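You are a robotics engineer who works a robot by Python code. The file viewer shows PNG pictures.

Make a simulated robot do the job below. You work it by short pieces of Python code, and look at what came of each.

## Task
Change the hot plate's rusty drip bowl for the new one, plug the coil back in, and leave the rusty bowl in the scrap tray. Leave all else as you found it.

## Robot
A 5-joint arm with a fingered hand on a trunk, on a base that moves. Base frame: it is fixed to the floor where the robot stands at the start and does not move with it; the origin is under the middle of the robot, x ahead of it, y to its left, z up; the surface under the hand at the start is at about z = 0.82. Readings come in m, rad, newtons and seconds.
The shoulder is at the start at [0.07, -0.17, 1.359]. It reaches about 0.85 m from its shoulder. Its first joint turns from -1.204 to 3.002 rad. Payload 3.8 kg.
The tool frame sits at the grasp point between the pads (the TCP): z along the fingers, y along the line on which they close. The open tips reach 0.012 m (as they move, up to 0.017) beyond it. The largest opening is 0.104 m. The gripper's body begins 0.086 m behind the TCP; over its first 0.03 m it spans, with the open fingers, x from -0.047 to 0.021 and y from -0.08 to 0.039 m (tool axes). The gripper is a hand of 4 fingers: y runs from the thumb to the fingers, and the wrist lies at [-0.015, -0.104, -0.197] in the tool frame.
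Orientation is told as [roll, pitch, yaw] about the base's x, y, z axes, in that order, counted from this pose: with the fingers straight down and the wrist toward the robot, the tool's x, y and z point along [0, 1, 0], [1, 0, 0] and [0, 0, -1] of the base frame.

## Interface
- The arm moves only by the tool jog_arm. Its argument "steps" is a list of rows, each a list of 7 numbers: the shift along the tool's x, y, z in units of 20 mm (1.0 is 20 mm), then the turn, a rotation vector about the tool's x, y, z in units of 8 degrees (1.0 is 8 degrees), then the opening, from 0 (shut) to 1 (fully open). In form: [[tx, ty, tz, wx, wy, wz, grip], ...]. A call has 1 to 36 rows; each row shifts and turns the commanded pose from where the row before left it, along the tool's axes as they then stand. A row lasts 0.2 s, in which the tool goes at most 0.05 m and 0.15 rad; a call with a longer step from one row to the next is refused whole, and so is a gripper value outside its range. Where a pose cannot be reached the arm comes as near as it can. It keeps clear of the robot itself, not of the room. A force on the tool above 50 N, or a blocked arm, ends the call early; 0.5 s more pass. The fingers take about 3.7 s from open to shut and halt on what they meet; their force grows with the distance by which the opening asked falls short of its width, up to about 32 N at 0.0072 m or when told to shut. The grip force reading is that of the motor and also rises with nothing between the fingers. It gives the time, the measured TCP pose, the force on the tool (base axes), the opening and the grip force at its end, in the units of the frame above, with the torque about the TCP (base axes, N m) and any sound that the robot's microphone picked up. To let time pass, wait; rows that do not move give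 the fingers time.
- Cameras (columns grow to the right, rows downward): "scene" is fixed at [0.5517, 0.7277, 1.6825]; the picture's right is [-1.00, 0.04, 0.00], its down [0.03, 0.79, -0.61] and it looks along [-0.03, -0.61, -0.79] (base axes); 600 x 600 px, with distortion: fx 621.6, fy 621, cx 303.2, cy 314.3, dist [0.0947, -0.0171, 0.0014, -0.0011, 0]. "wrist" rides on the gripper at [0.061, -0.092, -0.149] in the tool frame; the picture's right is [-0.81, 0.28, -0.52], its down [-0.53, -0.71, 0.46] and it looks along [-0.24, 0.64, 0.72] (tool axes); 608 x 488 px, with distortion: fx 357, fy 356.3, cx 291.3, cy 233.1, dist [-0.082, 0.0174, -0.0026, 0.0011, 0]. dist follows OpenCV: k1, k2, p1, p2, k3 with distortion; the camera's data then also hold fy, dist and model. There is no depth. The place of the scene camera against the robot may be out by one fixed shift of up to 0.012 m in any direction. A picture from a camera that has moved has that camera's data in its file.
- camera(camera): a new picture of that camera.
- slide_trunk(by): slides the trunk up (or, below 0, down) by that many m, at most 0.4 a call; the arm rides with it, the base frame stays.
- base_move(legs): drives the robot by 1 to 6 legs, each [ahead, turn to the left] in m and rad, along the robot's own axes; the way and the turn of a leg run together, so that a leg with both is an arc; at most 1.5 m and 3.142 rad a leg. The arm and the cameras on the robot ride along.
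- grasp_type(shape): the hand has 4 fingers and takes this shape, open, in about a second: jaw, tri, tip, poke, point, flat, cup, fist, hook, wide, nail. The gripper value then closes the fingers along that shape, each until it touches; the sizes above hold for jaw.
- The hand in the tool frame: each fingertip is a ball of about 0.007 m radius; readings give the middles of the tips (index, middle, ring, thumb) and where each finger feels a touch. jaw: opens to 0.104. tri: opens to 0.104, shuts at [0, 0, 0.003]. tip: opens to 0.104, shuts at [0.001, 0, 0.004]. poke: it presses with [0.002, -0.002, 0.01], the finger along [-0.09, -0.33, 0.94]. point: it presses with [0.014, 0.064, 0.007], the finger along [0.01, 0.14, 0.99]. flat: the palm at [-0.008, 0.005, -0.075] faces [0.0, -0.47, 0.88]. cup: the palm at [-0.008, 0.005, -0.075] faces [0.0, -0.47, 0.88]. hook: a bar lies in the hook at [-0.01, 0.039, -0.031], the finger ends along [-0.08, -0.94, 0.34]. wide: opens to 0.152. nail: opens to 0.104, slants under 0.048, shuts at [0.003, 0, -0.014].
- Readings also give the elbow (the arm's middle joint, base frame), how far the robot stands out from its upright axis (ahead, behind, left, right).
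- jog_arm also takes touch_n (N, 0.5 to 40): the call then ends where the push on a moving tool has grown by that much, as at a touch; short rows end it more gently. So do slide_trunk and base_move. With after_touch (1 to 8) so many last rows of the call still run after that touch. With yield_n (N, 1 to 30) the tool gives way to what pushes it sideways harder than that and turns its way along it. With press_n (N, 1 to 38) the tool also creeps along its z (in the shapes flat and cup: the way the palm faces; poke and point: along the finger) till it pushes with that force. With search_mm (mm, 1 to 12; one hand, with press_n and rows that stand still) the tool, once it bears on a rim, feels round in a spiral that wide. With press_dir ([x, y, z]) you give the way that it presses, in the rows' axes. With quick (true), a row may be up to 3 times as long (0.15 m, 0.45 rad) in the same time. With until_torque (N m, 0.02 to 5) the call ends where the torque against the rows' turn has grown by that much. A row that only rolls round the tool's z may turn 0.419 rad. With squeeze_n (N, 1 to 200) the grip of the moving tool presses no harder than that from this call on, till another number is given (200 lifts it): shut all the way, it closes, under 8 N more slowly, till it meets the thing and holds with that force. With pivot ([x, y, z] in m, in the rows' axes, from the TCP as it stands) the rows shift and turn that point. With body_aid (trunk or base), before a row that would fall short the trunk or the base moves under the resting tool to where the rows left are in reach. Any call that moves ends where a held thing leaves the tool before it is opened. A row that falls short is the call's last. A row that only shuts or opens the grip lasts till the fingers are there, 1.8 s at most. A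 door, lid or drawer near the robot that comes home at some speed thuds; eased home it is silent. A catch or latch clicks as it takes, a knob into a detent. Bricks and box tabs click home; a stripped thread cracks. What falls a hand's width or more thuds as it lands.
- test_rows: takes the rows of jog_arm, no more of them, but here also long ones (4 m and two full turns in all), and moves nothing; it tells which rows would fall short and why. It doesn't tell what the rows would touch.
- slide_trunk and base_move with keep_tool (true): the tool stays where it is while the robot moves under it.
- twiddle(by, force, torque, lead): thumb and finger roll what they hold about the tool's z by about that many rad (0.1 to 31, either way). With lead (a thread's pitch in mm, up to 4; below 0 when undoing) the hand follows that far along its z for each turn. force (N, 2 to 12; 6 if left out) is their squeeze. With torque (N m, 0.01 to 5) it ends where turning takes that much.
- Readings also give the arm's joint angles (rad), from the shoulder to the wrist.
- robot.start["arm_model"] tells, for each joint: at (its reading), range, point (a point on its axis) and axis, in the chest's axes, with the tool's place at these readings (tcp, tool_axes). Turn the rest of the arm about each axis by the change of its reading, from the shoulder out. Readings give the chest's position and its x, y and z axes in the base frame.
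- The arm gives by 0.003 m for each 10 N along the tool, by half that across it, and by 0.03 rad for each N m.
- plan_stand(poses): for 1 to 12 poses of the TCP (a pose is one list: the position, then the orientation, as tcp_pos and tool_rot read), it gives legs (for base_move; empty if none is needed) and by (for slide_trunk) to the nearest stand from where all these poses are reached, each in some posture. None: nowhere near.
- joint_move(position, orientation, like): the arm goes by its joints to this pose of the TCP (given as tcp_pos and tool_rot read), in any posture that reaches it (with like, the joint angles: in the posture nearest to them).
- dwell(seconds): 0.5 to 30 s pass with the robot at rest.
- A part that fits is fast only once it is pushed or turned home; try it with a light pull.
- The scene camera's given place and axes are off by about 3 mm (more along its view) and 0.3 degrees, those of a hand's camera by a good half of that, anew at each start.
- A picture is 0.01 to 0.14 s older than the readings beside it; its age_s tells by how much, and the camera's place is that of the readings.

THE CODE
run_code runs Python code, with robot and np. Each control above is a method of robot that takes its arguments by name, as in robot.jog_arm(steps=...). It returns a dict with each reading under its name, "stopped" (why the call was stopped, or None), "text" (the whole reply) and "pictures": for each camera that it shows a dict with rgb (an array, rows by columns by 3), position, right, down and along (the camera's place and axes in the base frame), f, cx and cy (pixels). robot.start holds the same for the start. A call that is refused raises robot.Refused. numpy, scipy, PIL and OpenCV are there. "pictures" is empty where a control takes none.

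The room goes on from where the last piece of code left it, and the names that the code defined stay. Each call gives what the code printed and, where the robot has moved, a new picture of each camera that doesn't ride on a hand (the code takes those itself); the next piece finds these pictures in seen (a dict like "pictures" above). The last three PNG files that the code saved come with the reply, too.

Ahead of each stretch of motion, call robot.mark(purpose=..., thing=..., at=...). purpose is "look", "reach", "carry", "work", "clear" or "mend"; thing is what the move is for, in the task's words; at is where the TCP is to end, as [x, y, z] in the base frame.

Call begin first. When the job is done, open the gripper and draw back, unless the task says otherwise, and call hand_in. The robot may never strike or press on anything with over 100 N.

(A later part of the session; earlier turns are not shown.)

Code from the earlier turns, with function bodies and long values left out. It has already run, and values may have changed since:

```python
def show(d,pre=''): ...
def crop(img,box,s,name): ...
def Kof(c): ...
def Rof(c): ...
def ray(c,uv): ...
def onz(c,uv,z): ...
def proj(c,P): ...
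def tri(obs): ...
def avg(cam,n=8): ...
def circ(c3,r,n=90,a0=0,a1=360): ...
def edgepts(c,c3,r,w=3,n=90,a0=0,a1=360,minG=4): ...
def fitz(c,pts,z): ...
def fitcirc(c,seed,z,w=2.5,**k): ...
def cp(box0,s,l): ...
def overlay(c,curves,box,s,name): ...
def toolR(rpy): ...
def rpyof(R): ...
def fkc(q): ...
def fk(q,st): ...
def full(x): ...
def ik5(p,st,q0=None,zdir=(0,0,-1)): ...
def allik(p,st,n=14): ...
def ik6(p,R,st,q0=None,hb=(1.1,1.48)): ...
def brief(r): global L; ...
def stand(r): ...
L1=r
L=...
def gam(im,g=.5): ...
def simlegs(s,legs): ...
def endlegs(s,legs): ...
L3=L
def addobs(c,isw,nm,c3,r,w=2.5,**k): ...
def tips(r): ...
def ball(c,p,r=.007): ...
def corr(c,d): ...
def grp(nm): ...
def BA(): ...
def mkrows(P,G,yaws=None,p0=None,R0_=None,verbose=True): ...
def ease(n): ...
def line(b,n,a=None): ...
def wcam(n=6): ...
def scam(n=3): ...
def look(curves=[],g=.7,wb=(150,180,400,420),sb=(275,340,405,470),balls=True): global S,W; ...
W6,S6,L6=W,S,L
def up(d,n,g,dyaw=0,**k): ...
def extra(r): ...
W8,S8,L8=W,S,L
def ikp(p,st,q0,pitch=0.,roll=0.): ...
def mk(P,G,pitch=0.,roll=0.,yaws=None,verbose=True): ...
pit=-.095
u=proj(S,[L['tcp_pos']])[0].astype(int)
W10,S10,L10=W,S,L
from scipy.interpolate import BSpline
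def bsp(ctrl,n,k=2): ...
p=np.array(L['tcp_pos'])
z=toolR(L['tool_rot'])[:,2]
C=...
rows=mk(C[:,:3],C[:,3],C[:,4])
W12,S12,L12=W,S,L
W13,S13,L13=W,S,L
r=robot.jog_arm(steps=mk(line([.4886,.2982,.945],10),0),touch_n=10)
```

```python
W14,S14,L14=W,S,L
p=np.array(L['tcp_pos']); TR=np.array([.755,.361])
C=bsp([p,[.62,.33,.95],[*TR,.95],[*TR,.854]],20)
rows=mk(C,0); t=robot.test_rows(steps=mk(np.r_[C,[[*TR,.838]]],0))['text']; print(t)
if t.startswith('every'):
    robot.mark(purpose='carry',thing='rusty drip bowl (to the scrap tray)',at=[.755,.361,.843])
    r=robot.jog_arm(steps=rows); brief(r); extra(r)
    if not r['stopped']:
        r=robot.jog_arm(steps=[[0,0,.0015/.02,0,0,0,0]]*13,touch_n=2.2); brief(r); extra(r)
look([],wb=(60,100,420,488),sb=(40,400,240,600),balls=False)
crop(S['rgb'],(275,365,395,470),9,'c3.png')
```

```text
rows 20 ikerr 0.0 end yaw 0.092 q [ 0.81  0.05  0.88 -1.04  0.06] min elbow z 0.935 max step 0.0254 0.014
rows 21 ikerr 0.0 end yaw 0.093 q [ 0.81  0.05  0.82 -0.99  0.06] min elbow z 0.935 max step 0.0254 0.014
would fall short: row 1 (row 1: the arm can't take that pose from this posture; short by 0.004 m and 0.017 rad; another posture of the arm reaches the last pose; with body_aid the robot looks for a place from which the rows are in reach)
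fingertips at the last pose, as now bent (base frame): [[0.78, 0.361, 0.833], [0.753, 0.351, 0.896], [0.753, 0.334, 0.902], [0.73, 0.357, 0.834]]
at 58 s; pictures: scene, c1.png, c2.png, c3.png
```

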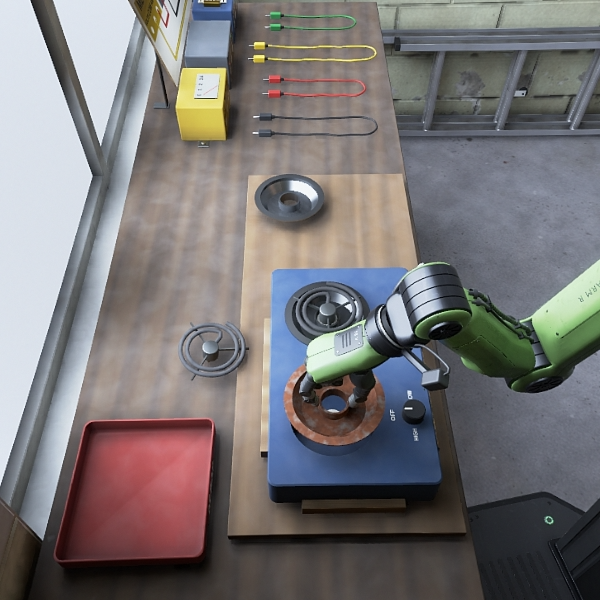

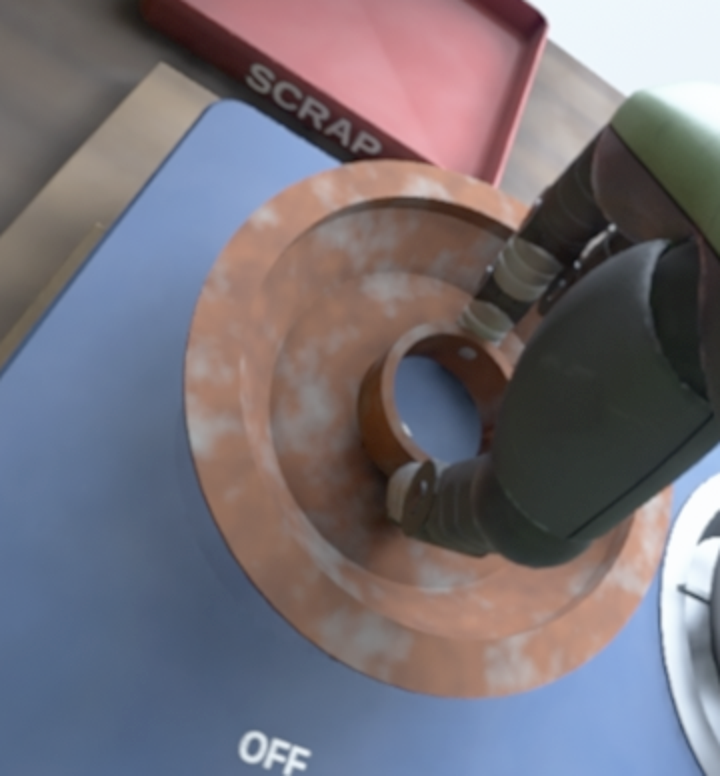

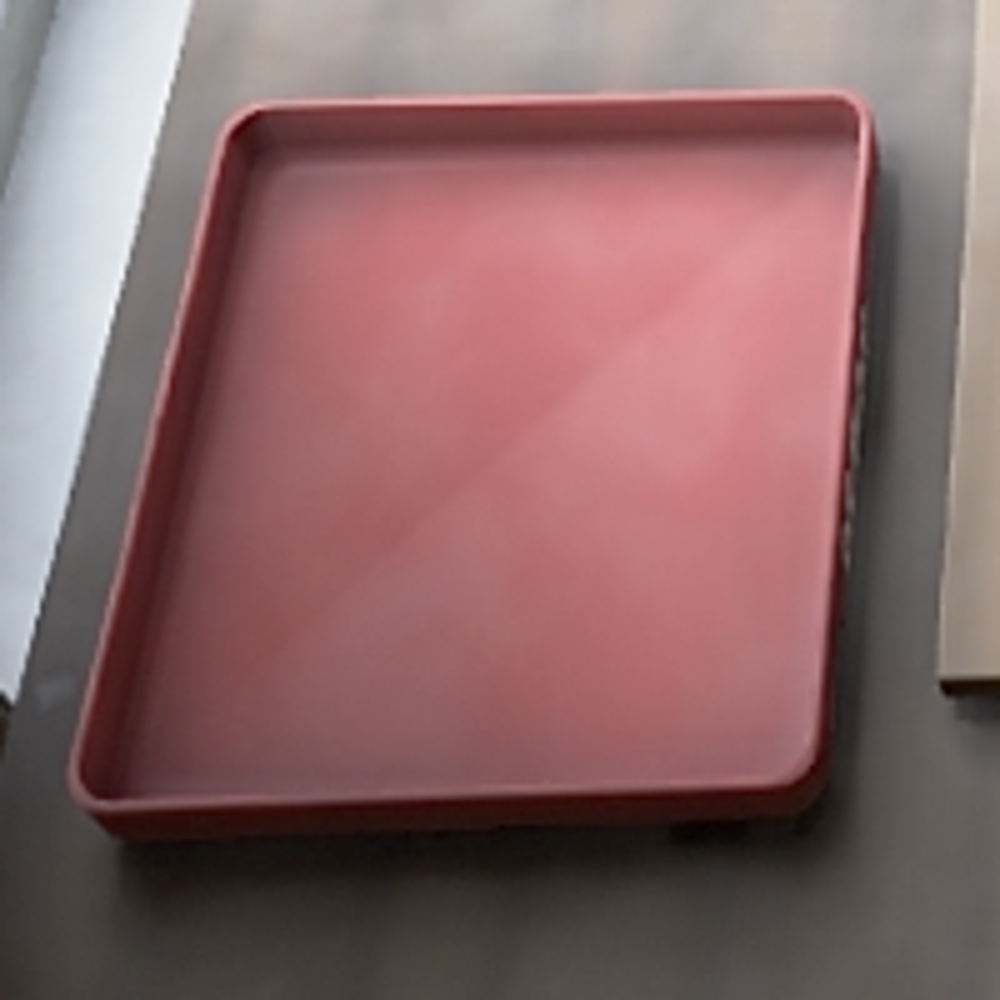

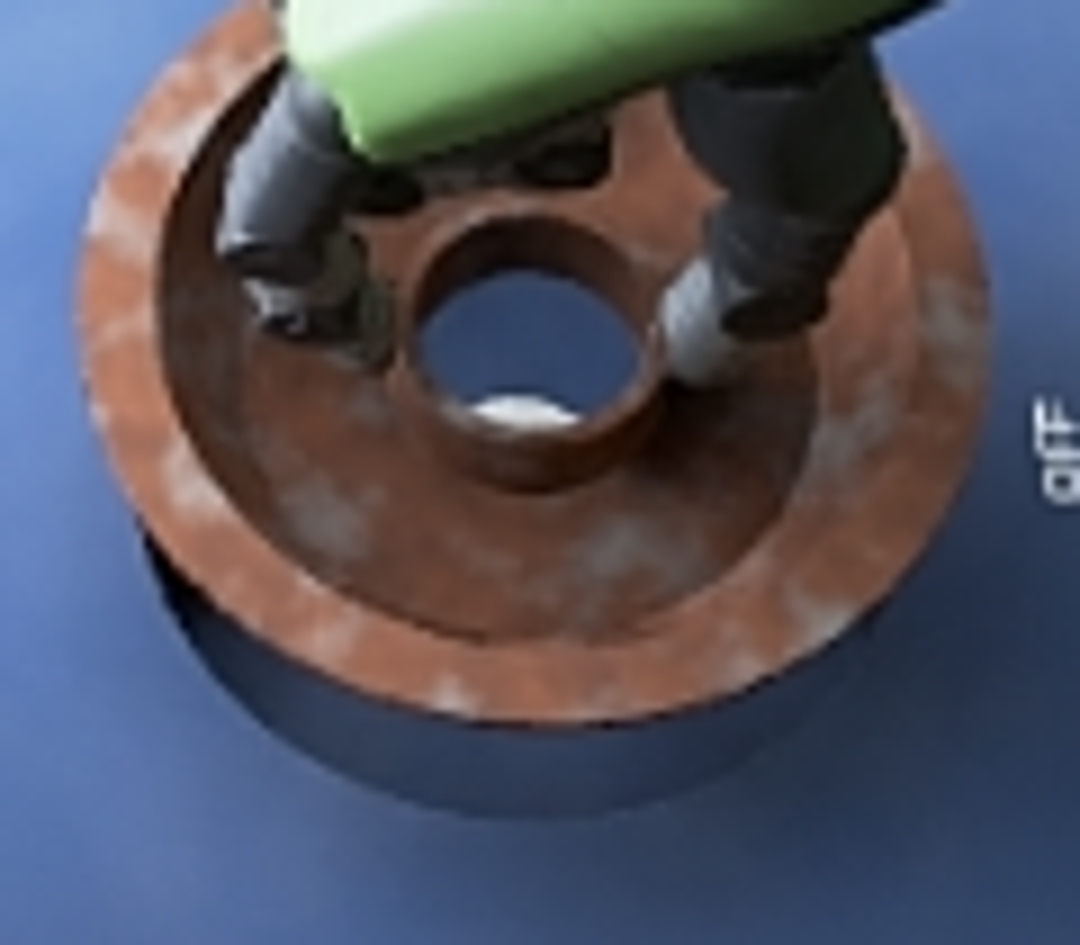

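```python
for k in (1,2):
    t=robot.test_rows(steps=mk(np.r_[C[k:],[[*TR,.838]]],0))['text']; print(t)
    if t.startswith('every'): break
if t.startswith('every'):
    robot.mark(purpose='carry',thing='rusty drip bowl (to the scrap tray)',at=[.755,.361,.843])
    r=robot.jog_arm(steps=mk(C[k:],0)); brief(r); extra(r)
    if not r['stopped']:
        r=robot.jog_arm(steps=[[0,0,.0015/.02,0,0,0,0]]*13,touch_n=2.2); brief(r); extra(r)
look([],wb=(60,100,420,488),sb=(40,400,240,600),balls=False)
crop(gam(S['rgb'],.7),(275,365,395,470),9,'c3.png')
```

```text
rows 20 ikerr 0.0 end yaw 0.093 q [ 0.81  0.05  0.82 -0.99  0.06] min elbow z 0.936 max step 0.0254 0.014
would fall short: row 1 (row 1: the arm can't take that pose from this posture; short by 0.01 m and 0.017 rad; another posture of the arm reaches the last pose; with body_aid the robot looks for a place from which the rows are in reach)
fingertips at the last pose, as now bent (base frame): [[0.78, 0.361, 0.833], [0.753, 0.352, 0.896], [0.753, 0.334, 0.902], [0.73, 0.357, 0.834]]
rows 19 ikerr 0.0 end yaw 0.093 q [ 0.81  0.05  0.82 -0.99  0.06] min elbow z 0.939 max step 0.0254 0.014
every row is in reach
fingertips at the last pose, as now bent (base frame): [[0.78, 0.361, 0.833], [0.753, 0.351, 0.896], [0.753, 0.334, 0.902], [0.73, 0.357, 0.834]]
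rows 18 ikerr 0.0 end yaw 0.092 q [ 0.81  0.05  0.88 -1.04  0.06] min elbow z 0.939 max step 0.0254 0.014
stop: None | tcp [0.7565, 0.3594, 0.8534] rot [0.001, -0.002, 0.091] F [-0.3, 0.3, -0.2] T [0.0, 0.0, -0.03] w 0.0343 gf 23.8 chest [0.0077, 0.4222, 1.2602]
['touch: [[0.0035, 0.0209, 0.0041], -, -, [0.0004, -0.0198, 0.003]]', 'stops so far: 1']
stop: stopped in row 12: the force on the tool changed by as much as was asked; the commanded pose now lies on the row's line, as far along as the tool got | tcp [0.7566, 0.3603, 0.8383] rot [0.001, -0.004, 0.091] F [0.1, 0.1, 0.8] T [0.01, -0.06, 0.0] w 0.0343 gf 24.3 chest [0.0074, 0.4222, 1.2602]
['touch: [[0.0025, 0.0205, 0.0034], -, -, [0.0021, -0.02, 0.0034]]', 'stops so far: 1', "stopped in row 12: the force on the tool changed by as much as was asked; the commanded pose now lies on the row's line, as far along as the tool got"]
at 65 s; pictures: scene, c1.png, c2.png, c3.png
```

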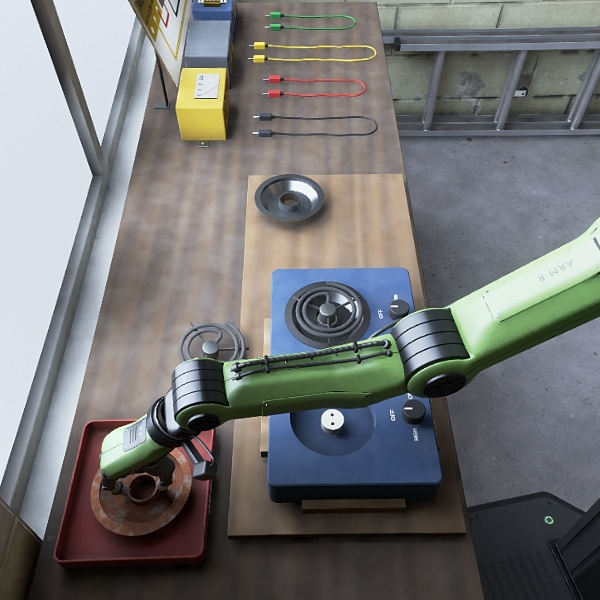

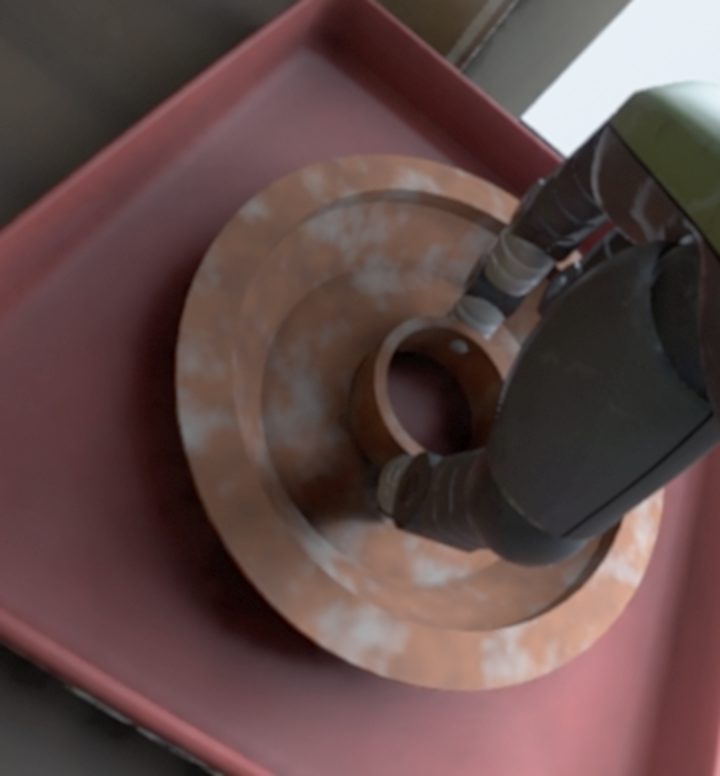

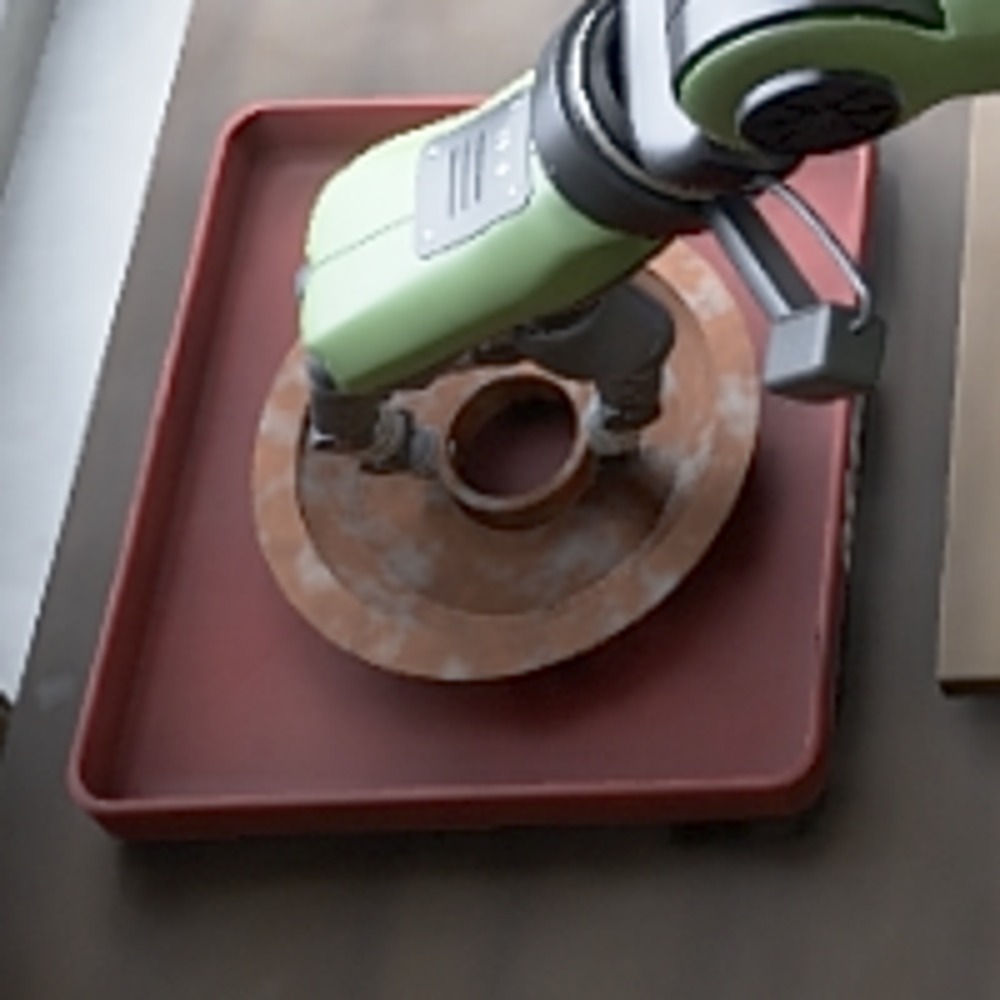

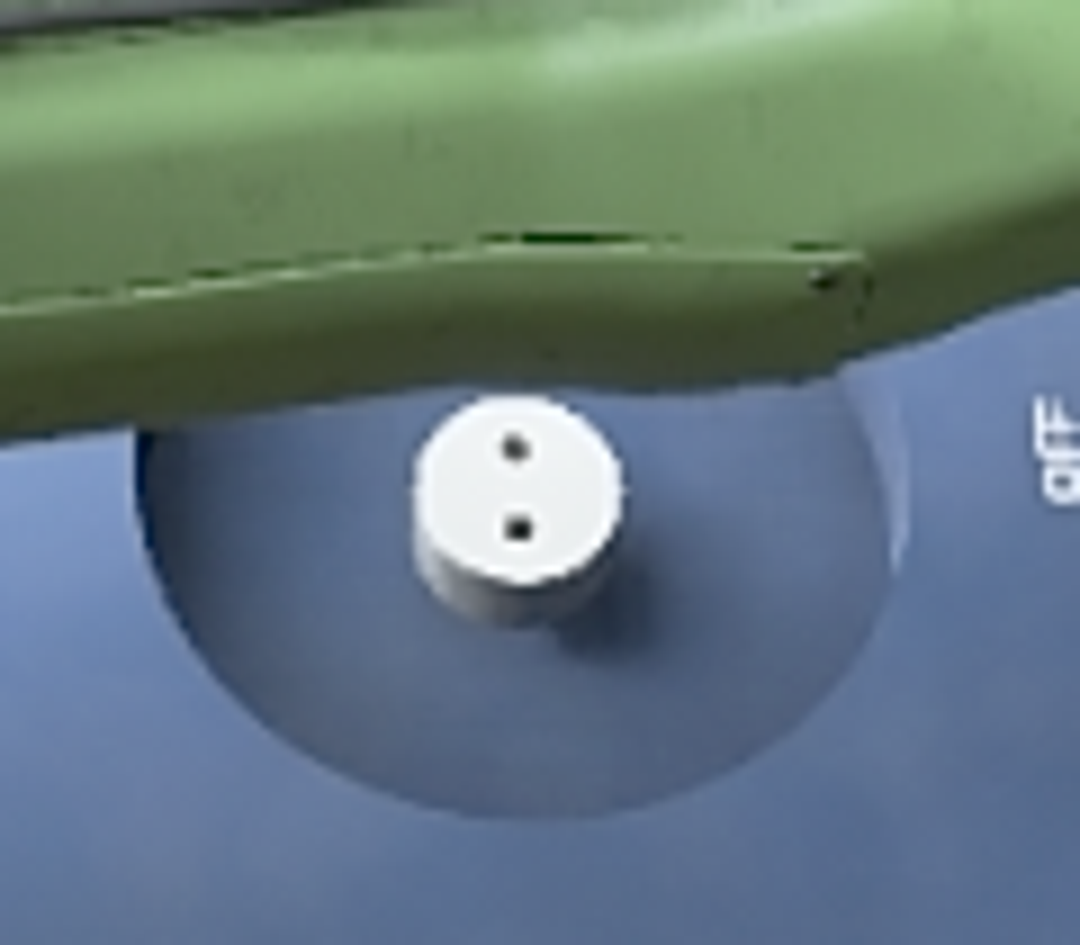

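```python
W15,S15,L15=W,S,L
p=np.array(L['tcp_pos']); NB=np.array([.5344,-.207])
C=bsp([p,[p[0],p[1],.90],[.75,.33,.935],[.73,.10,.935],[.64,-.10,.935],[*NB,.925],[*NB,.882]],28)
t=robot.test_rows(steps=mk(np.r_[C,[[*NB,.868],[*NB,.853]]],.48))['text']; print(t)
if t.startswith('every'):
    robot.mark(purpose='clear',thing='rusty drip bowl',at=[p[0],p[1],.90])
    r=robot.jog_arm(steps=[[0,0,0,0,0,0,.48]]); brief(r); extra(r)
    robot.mark(purpose='reach',thing='new drip bowl',at=[.5344,-.207,.8545])
    r=robot.jog_arm(steps=mk(C,.48)); brief(r); extra(r)
look([circ([*NB,.8574],.0174,40),circ([*NB,.8637],.068,60)],wb=(130,170,400,460),sb=(230,130,350,250))
```

```text
rows 30 ikerr 0.0 end yaw -1.827 q [ 0.65  0.85  0.61 -1.36  1.44] min elbow z 1.044 max step 0.0385 0.127
would fall short: row 30 (row 30: the arm is stretched; short by 0.014 m and 0.035 rad; no clear posture reaches the last pose from here; with body_aid the robot looks for a place from which the rows are in reach)
fingertips at the last pose, as now bent (base frame): [[0.526, -0.231, 0.856], [0.523, -0.201, 0.918], [0.507, -0.195, 0.924], [0.539, -0.183, 0.856]]
at 65 s; pictures: scene, c1.png, c2.png
```

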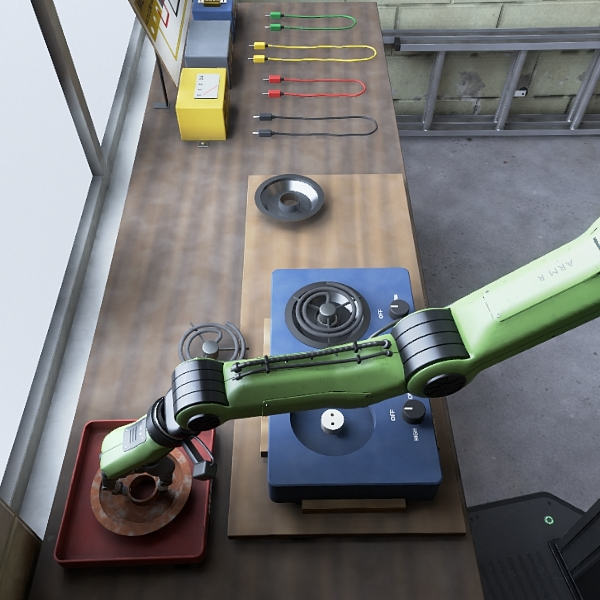

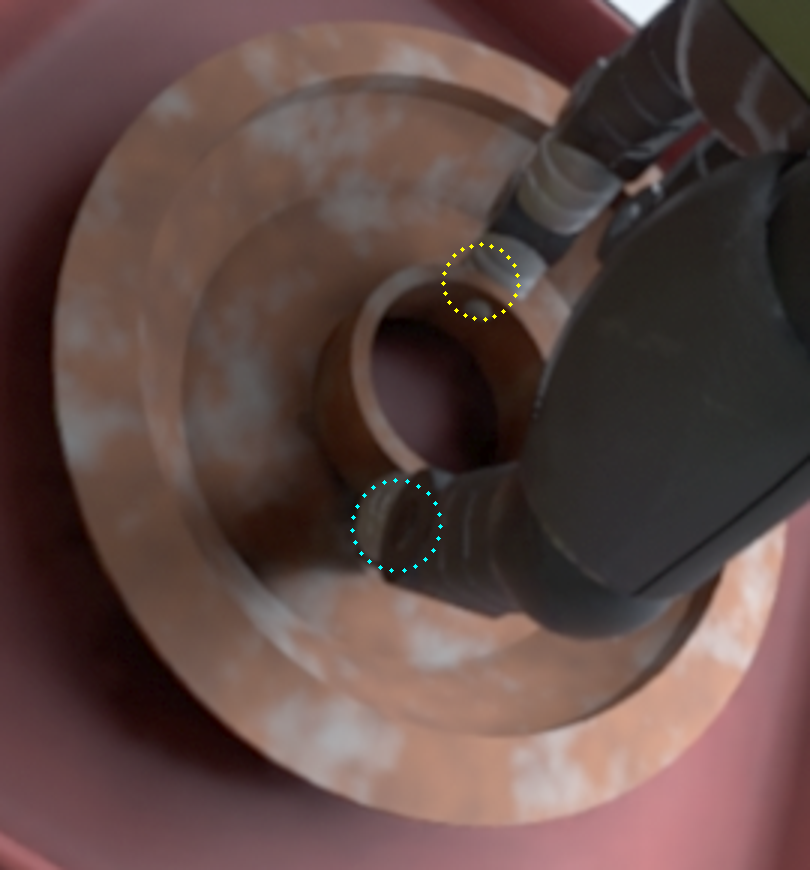

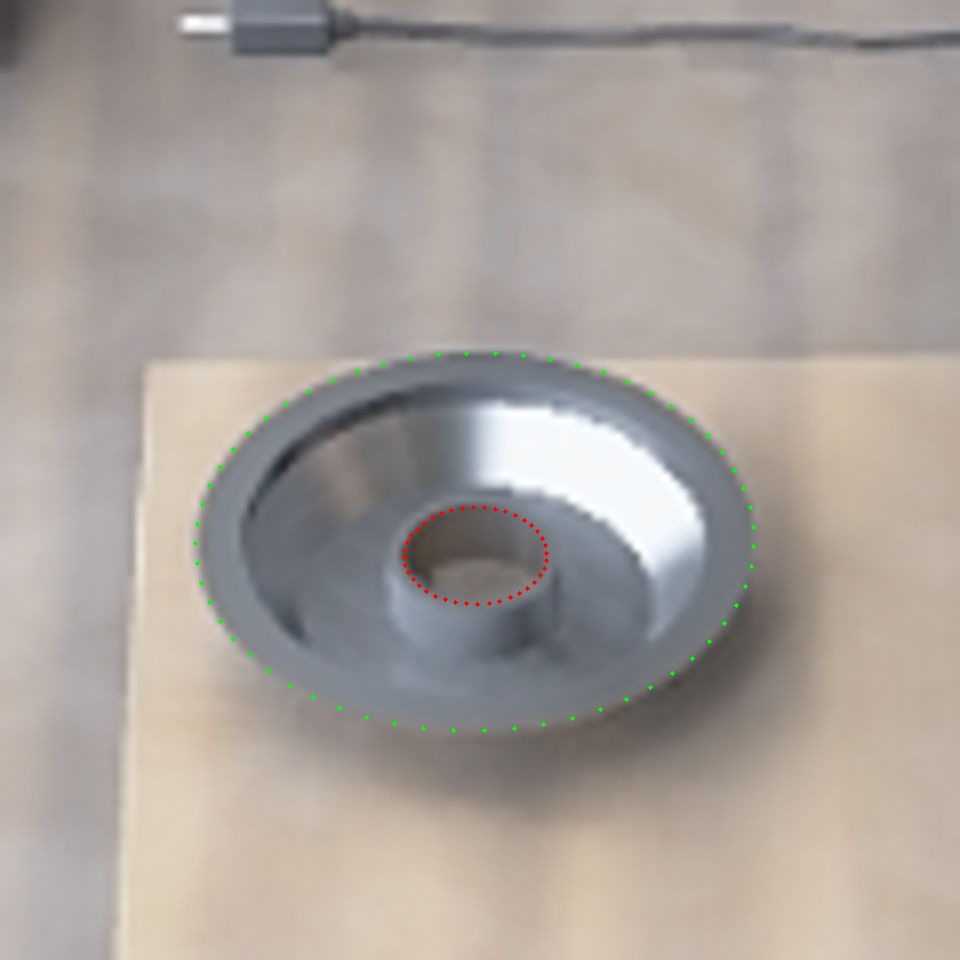

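```python
t=robot.test_rows(steps=mk(C,.48))['text']; print(t)
if t.startswith('every'):
    robot.mark(purpose='clear',thing='rusty drip bowl',at=[p[0],p[1],.90])
    r=robot.jog_arm(steps=[[0,0,0,0,0,0,.48]]); brief(r); extra(r)
    robot.mark(purpose='reach',thing='new drip bowl',at=[.5344,-.207,.8545])
    r=robot.jog_arm(steps=mk(C,.48)); brief(r); extra(r)
look([circ([*NB,.8574],.0174,40),circ([*NB,.8637],.068,60)],wb=(130,170,400,460),sb=(230,130,350,250))
```

```text
rows 28 ikerr 0.0 end yaw -1.889 q [ 0.67  0.87  0.67 -1.47  1.46] min elbow z 1.044 max step 0.0385 0.127
every row is in reach
fingertips at the last pose, as now bent (base frame): [[0.525, -0.231, 0.885], [0.524, -0.2, 0.947], [0.508, -0.193, 0.953], [0.541, -0.184, 0.885]]
stop: None | tcp [0.7565, 0.3602, 0.838] rot [0.001, -0.002, 0.091] F [0.0, -0.1, -0.2] T [0.02, 0.0, 0.0] w 0.051 gf 0.1 chest [0.0075, 0.4222, 1.2602]
['mean force: [0.46, 0.14, 0.29]', 'stops so far: 1']
rows 28 ikerr 0.0 end yaw -1.89 q [ 0.67  0.87  0.67 -1.47  1.46] min elbow z 1.044 max step 0.0385 0.127
stop: None | tcp [0.5376, -0.2014, 0.9088] rot [-0.004, -0.011, -1.911] F [-0.2, 0.7, 0.6] T [-0.02, 0.01, 0.0] w 0.0506 gf 0.1 chest [0.0075, 0.4218, 1.2602]
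["out of reach, approached as far as the arm can: row 26 (row 26: the arm can't take that pose from this posture; short by 0.013 m and 0.0 rad)", 'stops so far: 1']
at 72 s; pictures: scene, c1.png, c2.png
```

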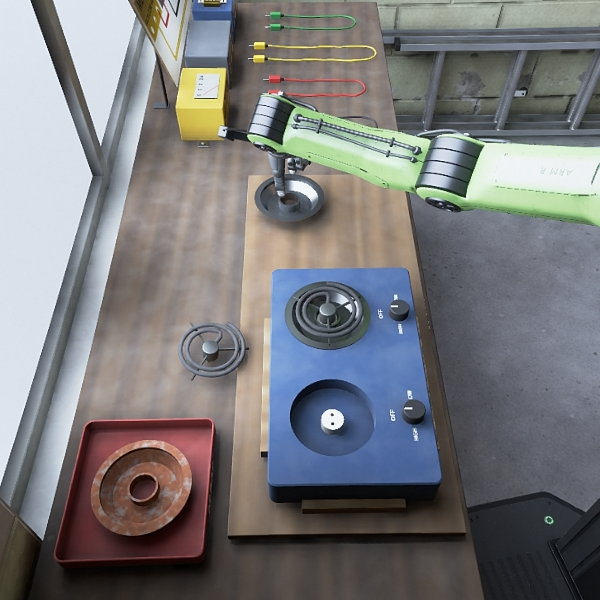

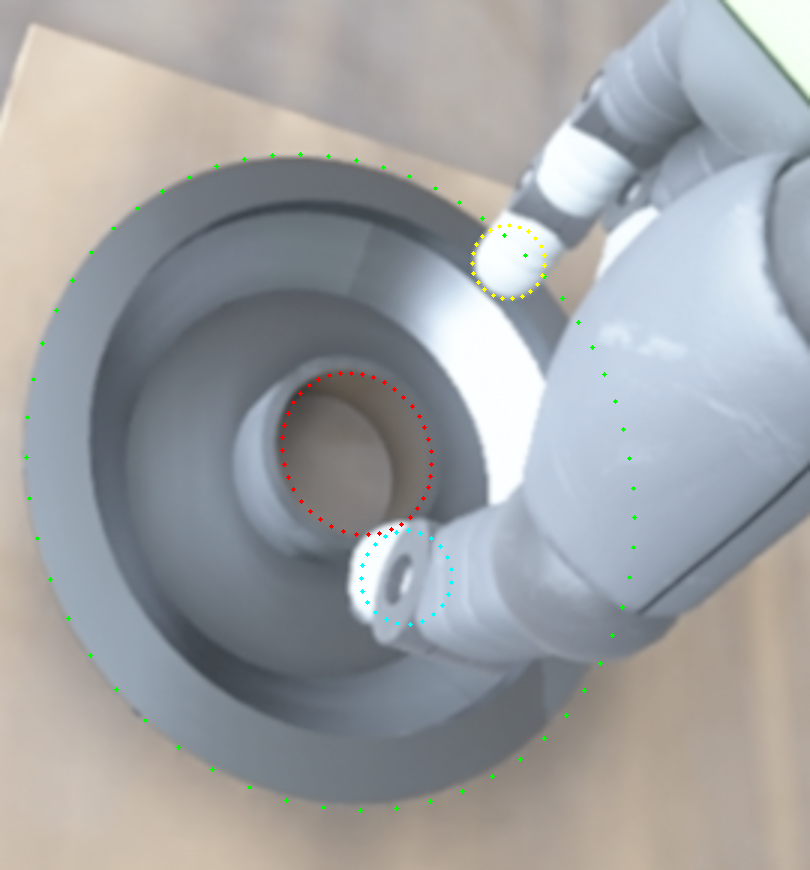

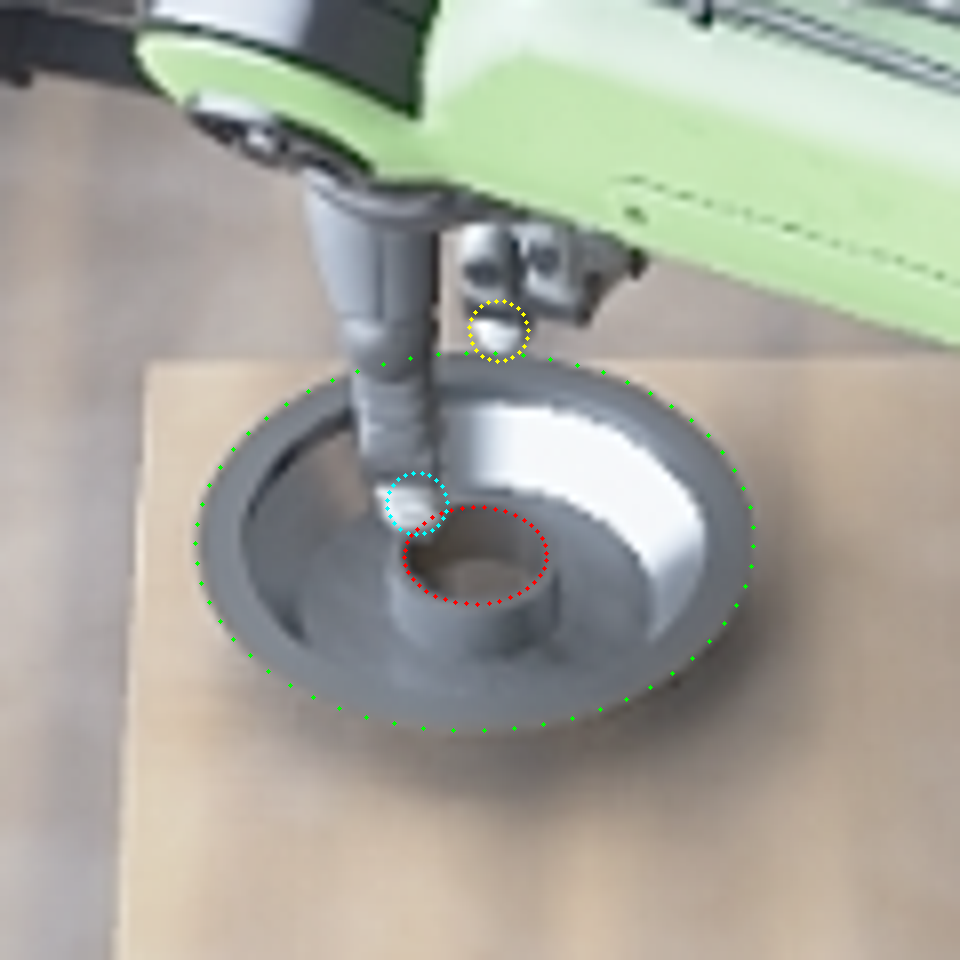

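```python
W16,S16,L16=W,S,L
for l in (L1,L3,L6,L8,L10,L12,L14,L15,L16):
    a,R,_=fk(np.array(l['joint angles']),stand(l)); print(np.array(l['tcp_pos'])-a,np.array(l['tool_rot'])-rpyof(R),l['joint angles'])
print(tips(L).round(3)); print(robot.test_rows(steps=[[0,0,0,0,0,0,.48]])['text'])
for z in (.909,.90,.89,.88):
    q,e,y,_=ikp(np.array([*NB,z]),stand(L),L['joint angles'])
    for dy in (-.01,0,.01,.02):
        print(z,round(y+dy,3),robot.test_rows(steps=mk([[*NB,z]],.48,yaws=y+dy,verbose=False))['text'][:130].replace('\n',' '))
```

```text
[0.0004 0.0003 0.001 ] [ 0.0001 -0.0005 -0.0008] [0.059, 0.152, 0.0, 2.272, 0.0, -1.7, 0.255]
[ 0.0001 -0.0011 -0.0001] [0.0009 0.0025 0.0002] [0.059, 0.152, 0.0, 2.271, 0.0, -1.698, 0.255]
[ 0.0005 -0.0001 -0.0002] [ 0.001  -0.0006  0.0002] [-0.07, 0.138, 0.0, 2.07, 0.0, -1.367, 0.232]
[ 0.0013 -0.0004  0.0019] [ 0.     -0.0005  0.0008] [0.614, 0.38, 0.0, 1.155, 0.0, -1.229, 0.529]
[ 0.0005 -0.0005  0.0009] [ 0.0001  0.0003 -0.0007] [0.405, 0.414, 0.0, 1.436, 0.0, -1.223, 0.578]
[-0.0009 -0.0014 -0.0007] [-0.0002  0.0007 -0.0001] [0.11, 0.155, 0.0, 2.302, 0.0, -1.784, 0.26]
[ 0.     -0.0012  0.0005] [-0.0017 -0.0005 -0.0009] [0.164, 0.157, 0.0, 2.34, 0.0, -1.876, 0.262]
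[ 0.0007 -0.0003 -0.0013] [ 0.0006 -0.0023 -0.0006] [0.81, 0.051, 0.0, 0.824, 0.0, -0.988, 0.059]
[ 0.0008 -0.0009 -0.0006] [-0.001  -0.0013  0.0007] [0.668, 0.883, 0.0, 0.764, 0.0, -1.581, 1.466]
[[ 0.527 -0.232  0.905]
 [ 0.531 -0.194  0.957]
 [ 0.517 -0.185  0.965]
 [ 0.548 -0.171  0.906]]
every row is in reach
fingertips at the last pose, as now bent (base frame): [[0.526, -0.232, 0.906], [0.53, -0.195, 0.958], [0.516, -0.187, 0.966], [0.548, -0.171, 0.906]]
0.909 -1.94 every row is in reach fingertips at the last pose, as now bent (base frame): [[0.522, -0.238, 0.906], [0.527, -0.201, 0.958], [0.5
0.909 -1.93 every row is in reach fingertips at the last pose, as now bent (base frame): [[0.523, -0.238, 0.906], [0.527, -0.201, 0.958], [0.5
0.909 -1.92 every row is in reach fingertips at the last pose, as now bent (base frame): [[0.523, -0.238, 0.906], [0.527, -0.201, 0.958], [0.5
0.909 -1.91 every row is in reach fingertips at the last pose, as now bent (base frame): [[0.523, -0.238, 0.906], [0.527, -0.201, 0.958], [0.5
0.9 -1.929 every row is in reach fingertips at the last pose, as now bent (base frame): [[0.523, -0.238, 0.897], [0.527, -0.201, 0.949], [0.5
0.9 -1.919 every row is in reach fingertips at the last pose, as now bent (base frame): [[0.523, -0.238, 0.897], [0.527, -0.201, 0.949], [0.5
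0.9 -1.909 every row is in reach fingertips at the last pose, as now bent (base frame): [[0.523, -0.238, 0.897], [0.527, -0.201, 0.949], [0.5
0.9 -1.899 every row is in reach fingertips at the last pose, as now bent (base frame): [[0.523, -0.238, 0.897], [0.526, -0.201, 0.949], [0.5
0.89 -1.914 every row is in reach fingertips at the last pose, as now bent (base frame): [[0.523, -0.238, 0.887], [0.527, -0.201, 0.939], [0.5
0.89 -1.904 every row is in reach fingertips at the last pose, as now bent (base frame): [[0.523, -0.238, 0.887], [0.526, -0.201, 0.939], [0.5
0.89 -1.894 every row is in reach fingertips at the last pose, as now bent (base frame): [[0.524, -0.238, 0.887], [0.526, -0.201, 0.939], [0.5
0.89 -1.884 every row is in reach fingertips at the last pose, as now bent (base frame): [[0.524, -0.238, 0.887], [0.526, -0.201, 0.939], [0.5
0.88 -1.897 every row is in reach fingertips at the last pose, as now bent (base frame): [[0.524, -0.238, 0.877], [0.526, -0.201, 0.929], [0.5
0.88 -1.887 every row is in reach fingertips at the last pose, as now bent (base frame): [[0.524, -0.238, 0.877], [0.526, -0.201, 0.929], [0.5
0.88 -1.877 every row is in reach fingertips at the last pose, as now bent (base frame): [[0.524, -0.238, 0.877], [0.526, -0.201, 0.929], [0.5
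0.88 -1.867 every row is in reach fingertips at the last pose, as now bent (base frame): [[0.524, -0.238, 0.877], [0.526, -0.201, 0.929], [0.5
at 72 s; pictures: scene
```

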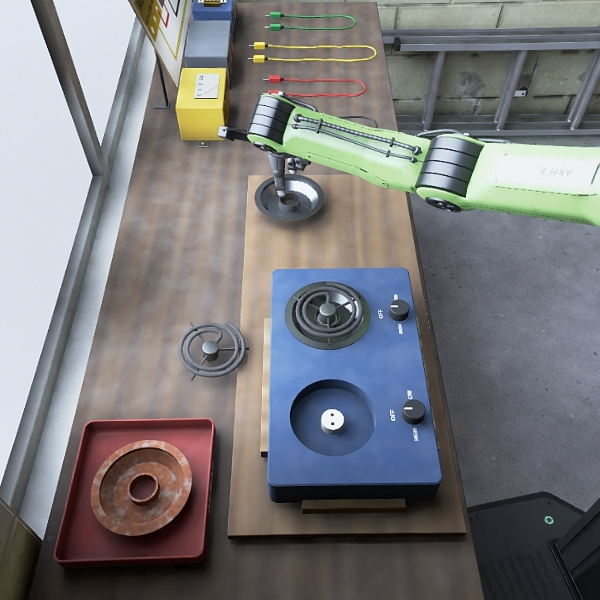

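```python
def fkp(l=None):
    l=L if l is None else l; st=stand(l); return fk(np.array(l['joint angles']),st)[0]+[.0004,-.0006,0]
robot.mark(purpose='reach',thing='new drip bowl',at=[.5344,-.207,.8545])
r=robot.jog_arm(steps=mk(line([.5349,-.2066,.903],3),.48)); brief(r); extra(r); print(fkp())
pe=(fkp()+L['tcp_pos'])/2
if np.linalg.norm(pe[:2]-NB)<.003:
    r=robot.slide_trunk(by=float(.8545-pe[2]),touch_n=3); brief(r); extra(r); print(fkp(),tips(L)[[0,3]])
look([circ([*NB,.8574],.0174,40),circ([*NB,.8637],.068,60)],wb=(130,170,400,460),sb=(230,130,350,250))
```

```text
rows 3 ikerr 0.0 end yaw -1.92 q [ 0.69  0.88  0.71 -1.54  1.46] min elbow z 1.112 max step 0.004 0.015
stop: None | tcp [0.5354, -0.2084, 0.9027] rot [-0.001, 0.001, -1.918] F [0.3, -0.4, 0.5] T [0.0, 0.01, 0.02] w 0.0506 gf 0.0 chest [0.0075, 0.422, 1.2602]
['stops so far: 1']
[ 0.5349 -0.2074  0.9037]
stop: None | tcp [0.5343, -0.2075, 0.8555] rot [-0.001, 0.001, -1.918] F [-0.2, 0.3, -0.2] T [0.01, -0.04, 0.0] w 0.0506 gf 0.1 chest [0.0072, 0.4219, 1.2128]
['stops so far: 1']
[ 0.5347 -0.2077  0.8561] [[ 0.5236 -0.238   0.8518]
 [ 0.5451 -0.1768  0.8531]]
at 77 s; pictures: scene, c1.png, c2.png
```

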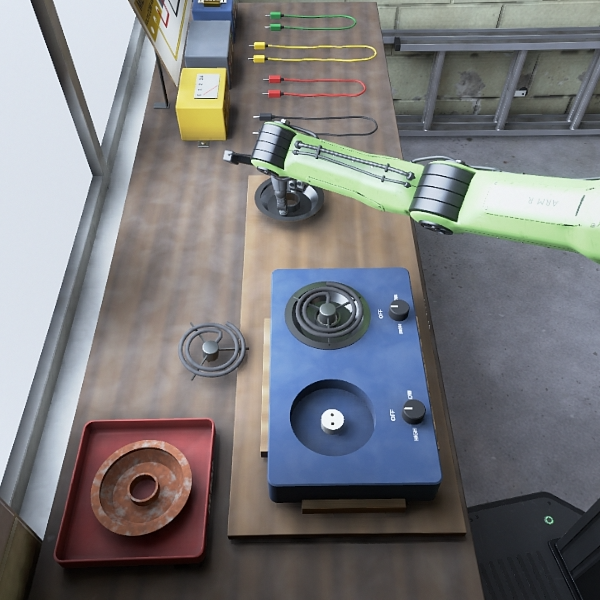

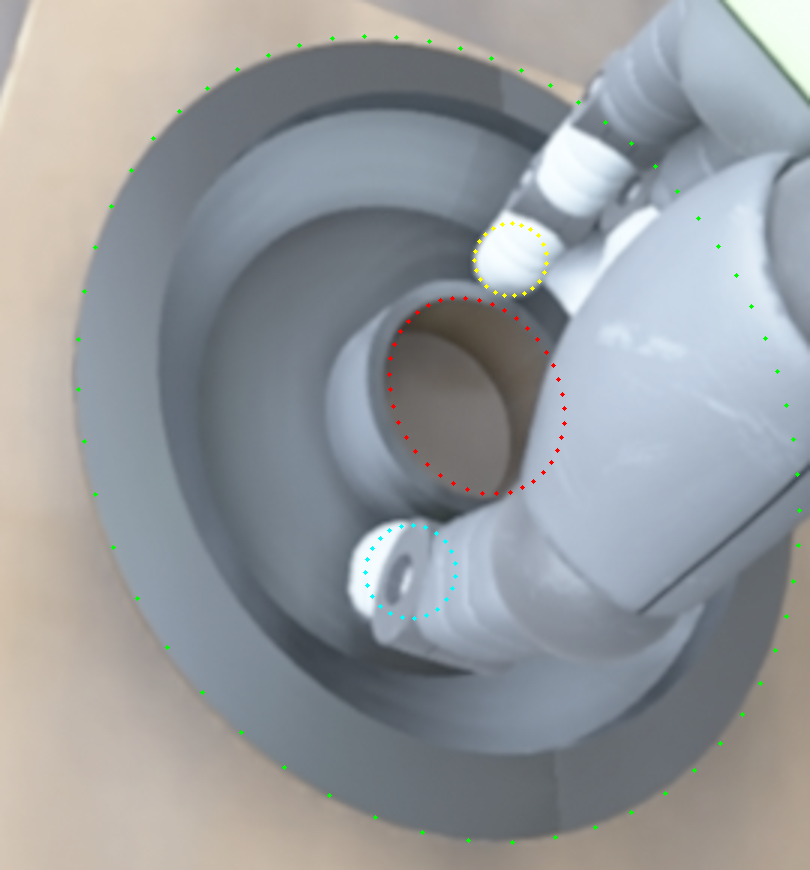

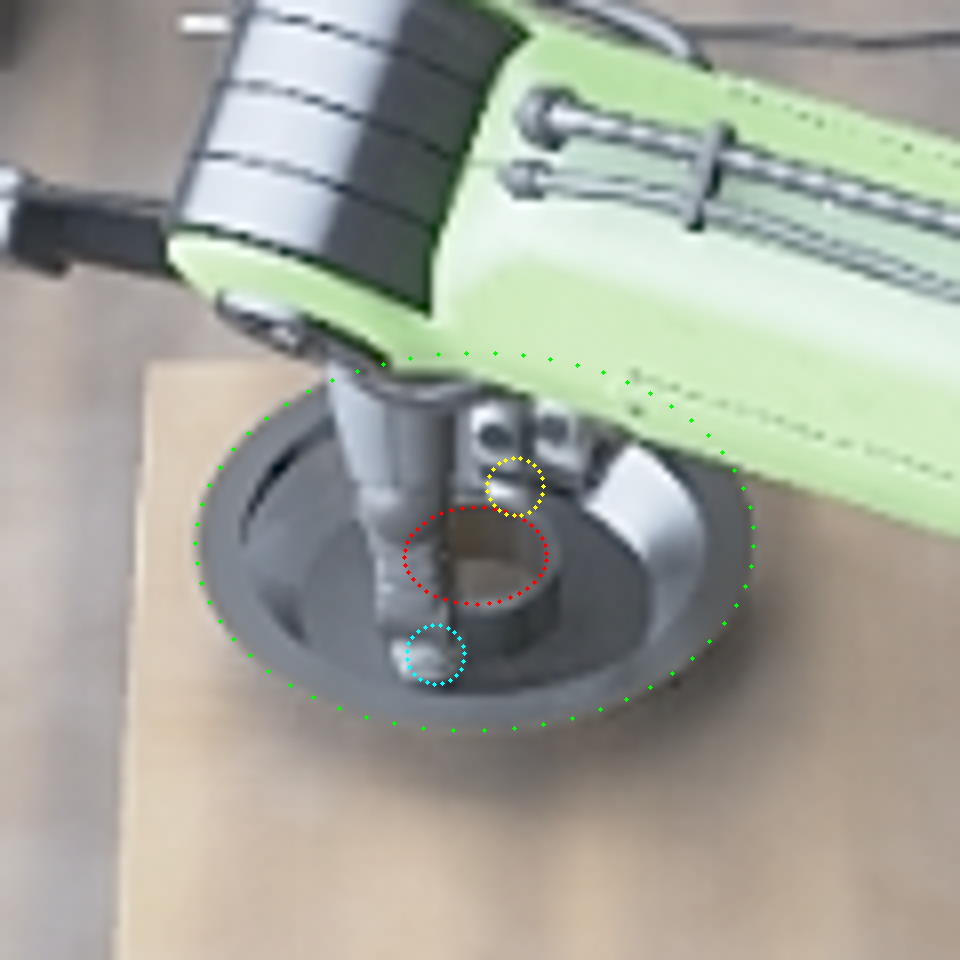

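```python
W17,S17,L17=W,S,L
r=robot.jog_arm(steps=[[0,0,.04,0,0,0,.44],[0,0,0,0,0,0,0],[0,0,0,0,0,0,0]],squeeze_n=16); brief(r); extra(r); print(r['fingertips'])
W18=wcam();L18=L
if 0.03<r['grip_width']<0.044:
    robot.mark(purpose='carry',thing='new drip bowl (into the hot plate)',at=[.488,.2986,.8975])
    r=robot.slide_trunk(by=.095); brief(r); extra(r); print(r['fingertips'])
look([],wb=(130,170,400,460),sb=(230,100,350,220),balls=False)
p=np.array(L['tcp_pos'])
C=bsp([p,[.60,-.04,.97],[.56,.20,.97],[.488,.2986,.96],[.488,.2986,.925]],28)
print(robot.test_rows(steps=mk(C[1:],0))['text'])
```

```text
stop: None | tcp [0.5336, -0.2083, 0.8534] rot [-0.001, 0.001, -1.918] F [0.4, 0.5, 0.1] T [0.0, -0.02, 0.02] w 0.0345 gf 15.8 chest [0.0072, 0.4218, 1.2128]
['mean force: [-0.14, -0.08, -0.1]', 'touch: [[-0.0006, 0.0195, 0.0037], -, -, [-0.0003, -0.0206, 0.0035]]', 'stops so far: 1']
[[-0.0007, 0.0237, 0.0041], [-0.0088, -0.0037, -0.0537], [-0.0255, -0.0075, -0.0618], [-0.0004, -0.0252, 0.0037]]
stop: None | tcp [0.5349, -0.2087, 0.9478] rot [-0.003, 0.001, -1.918] F [0.0, 0.2, -1.2] T [-0.02, -0.02, -0.01] w 0.0344 gf 15.4 chest [0.0074, 0.4213, 1.3043]
['touch: [[-0.0003, 0.0207, 0.0032], -, -, [-0.0003, -0.0208, 0.0032]]', 'stops so far: 1']
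[[-0.0007, 0.0237, 0.0041], [-0.0087, -0.0022, -0.059], [-0.0247, -0.0042, -0.0669], [-0.0004, -0.0252, 0.0037]]
rows 27 ikerr 0.0 end yaw -0.031 q [ 0.02  0.15  2.23 -1.62  0.25] min elbow z 0.969 max step 0.0298 0.128
every row is in reach
fingertips at the last pose, as now bent (base frame): [[0.513, 0.298, 0.92], [0.487, 0.291, 0.983], [0.484, 0.275, 0.99], [0.463, 0.3, 0.921]]
at 80 s; pictures: scene, c1.png, c2.png
```

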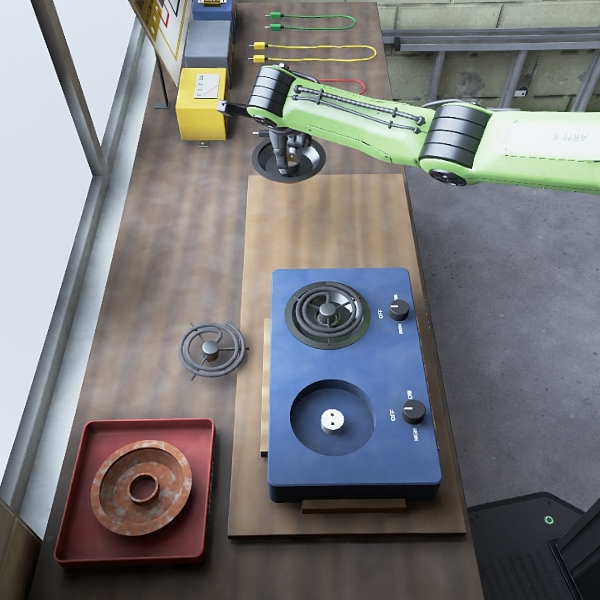

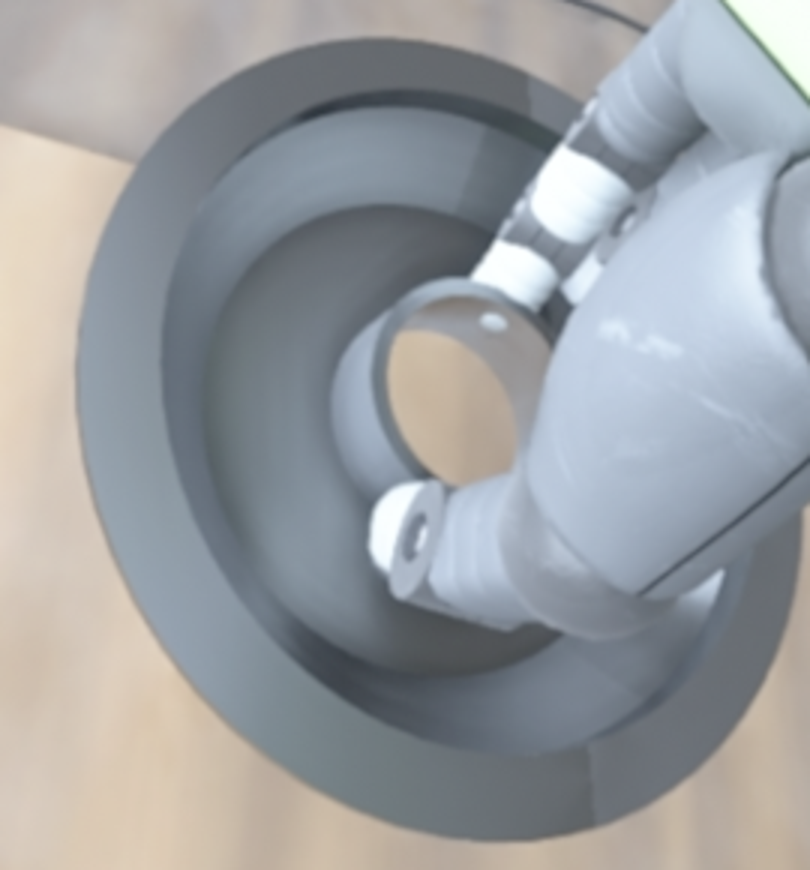

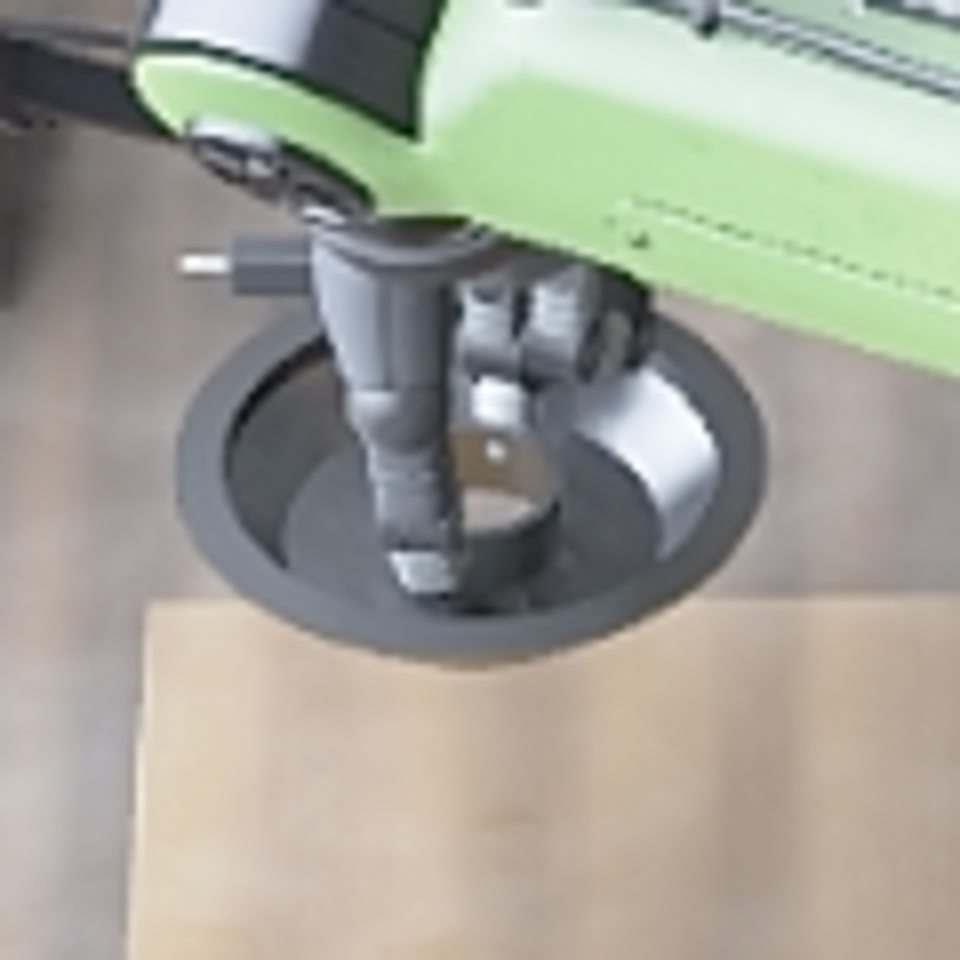

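```python
W19,S19,L19=W,S,L
C=bsp([p,[.60,-.04,.97],[.57,.20,.97],[.488,.2986,.96],[.488,.2986,.922]],30)
robot.mark(purpose='carry',thing='new drip bowl (into the hot plate)',at=[.488,.2986,.8975])
r=robot.jog_arm(steps=mk(C[1:],0)); brief(r); extra(r); print(r['fingertips'],fkp())
pe=(fkp()+L['tcp_pos'])/2
look([circ(pe+[0,0,.009],.0685,60),circ(pe+[0,0,.0027],.0174,30)],wb=(130,170,400,460),balls=False)
```

```text
rows 29 ikerr 0.0 end yaw -0.029 q [ 0.02  0.15  2.22 -1.61  0.25] min elbow z 0.969 max step 0.0281 0.121
stop: None | tcp [0.488, 0.2996, 0.9219] rot [-0.002, 0.0, -0.025] F [-0.2, -0.1, -0.2] T [-0.01, 0.01, 0.01] w 0.0341 gf 16.1 chest [0.0071, 0.4217, 1.3043]
['touch: [[-0.0011, 0.0198, 0.0044], -, -, [-0.0013, -0.0216, 0.0028]]', 'stops so far: 1']
[[-0.0007, 0.0237, 0.0041], [-0.0087, -0.0022, -0.059], [-0.0247, -0.0042, -0.0669], [-0.0008, -0.0261, 0.0029]] [0.4884 0.2984 0.9216]
at 87 s; pictures: scene, c1.png, c2.png
```

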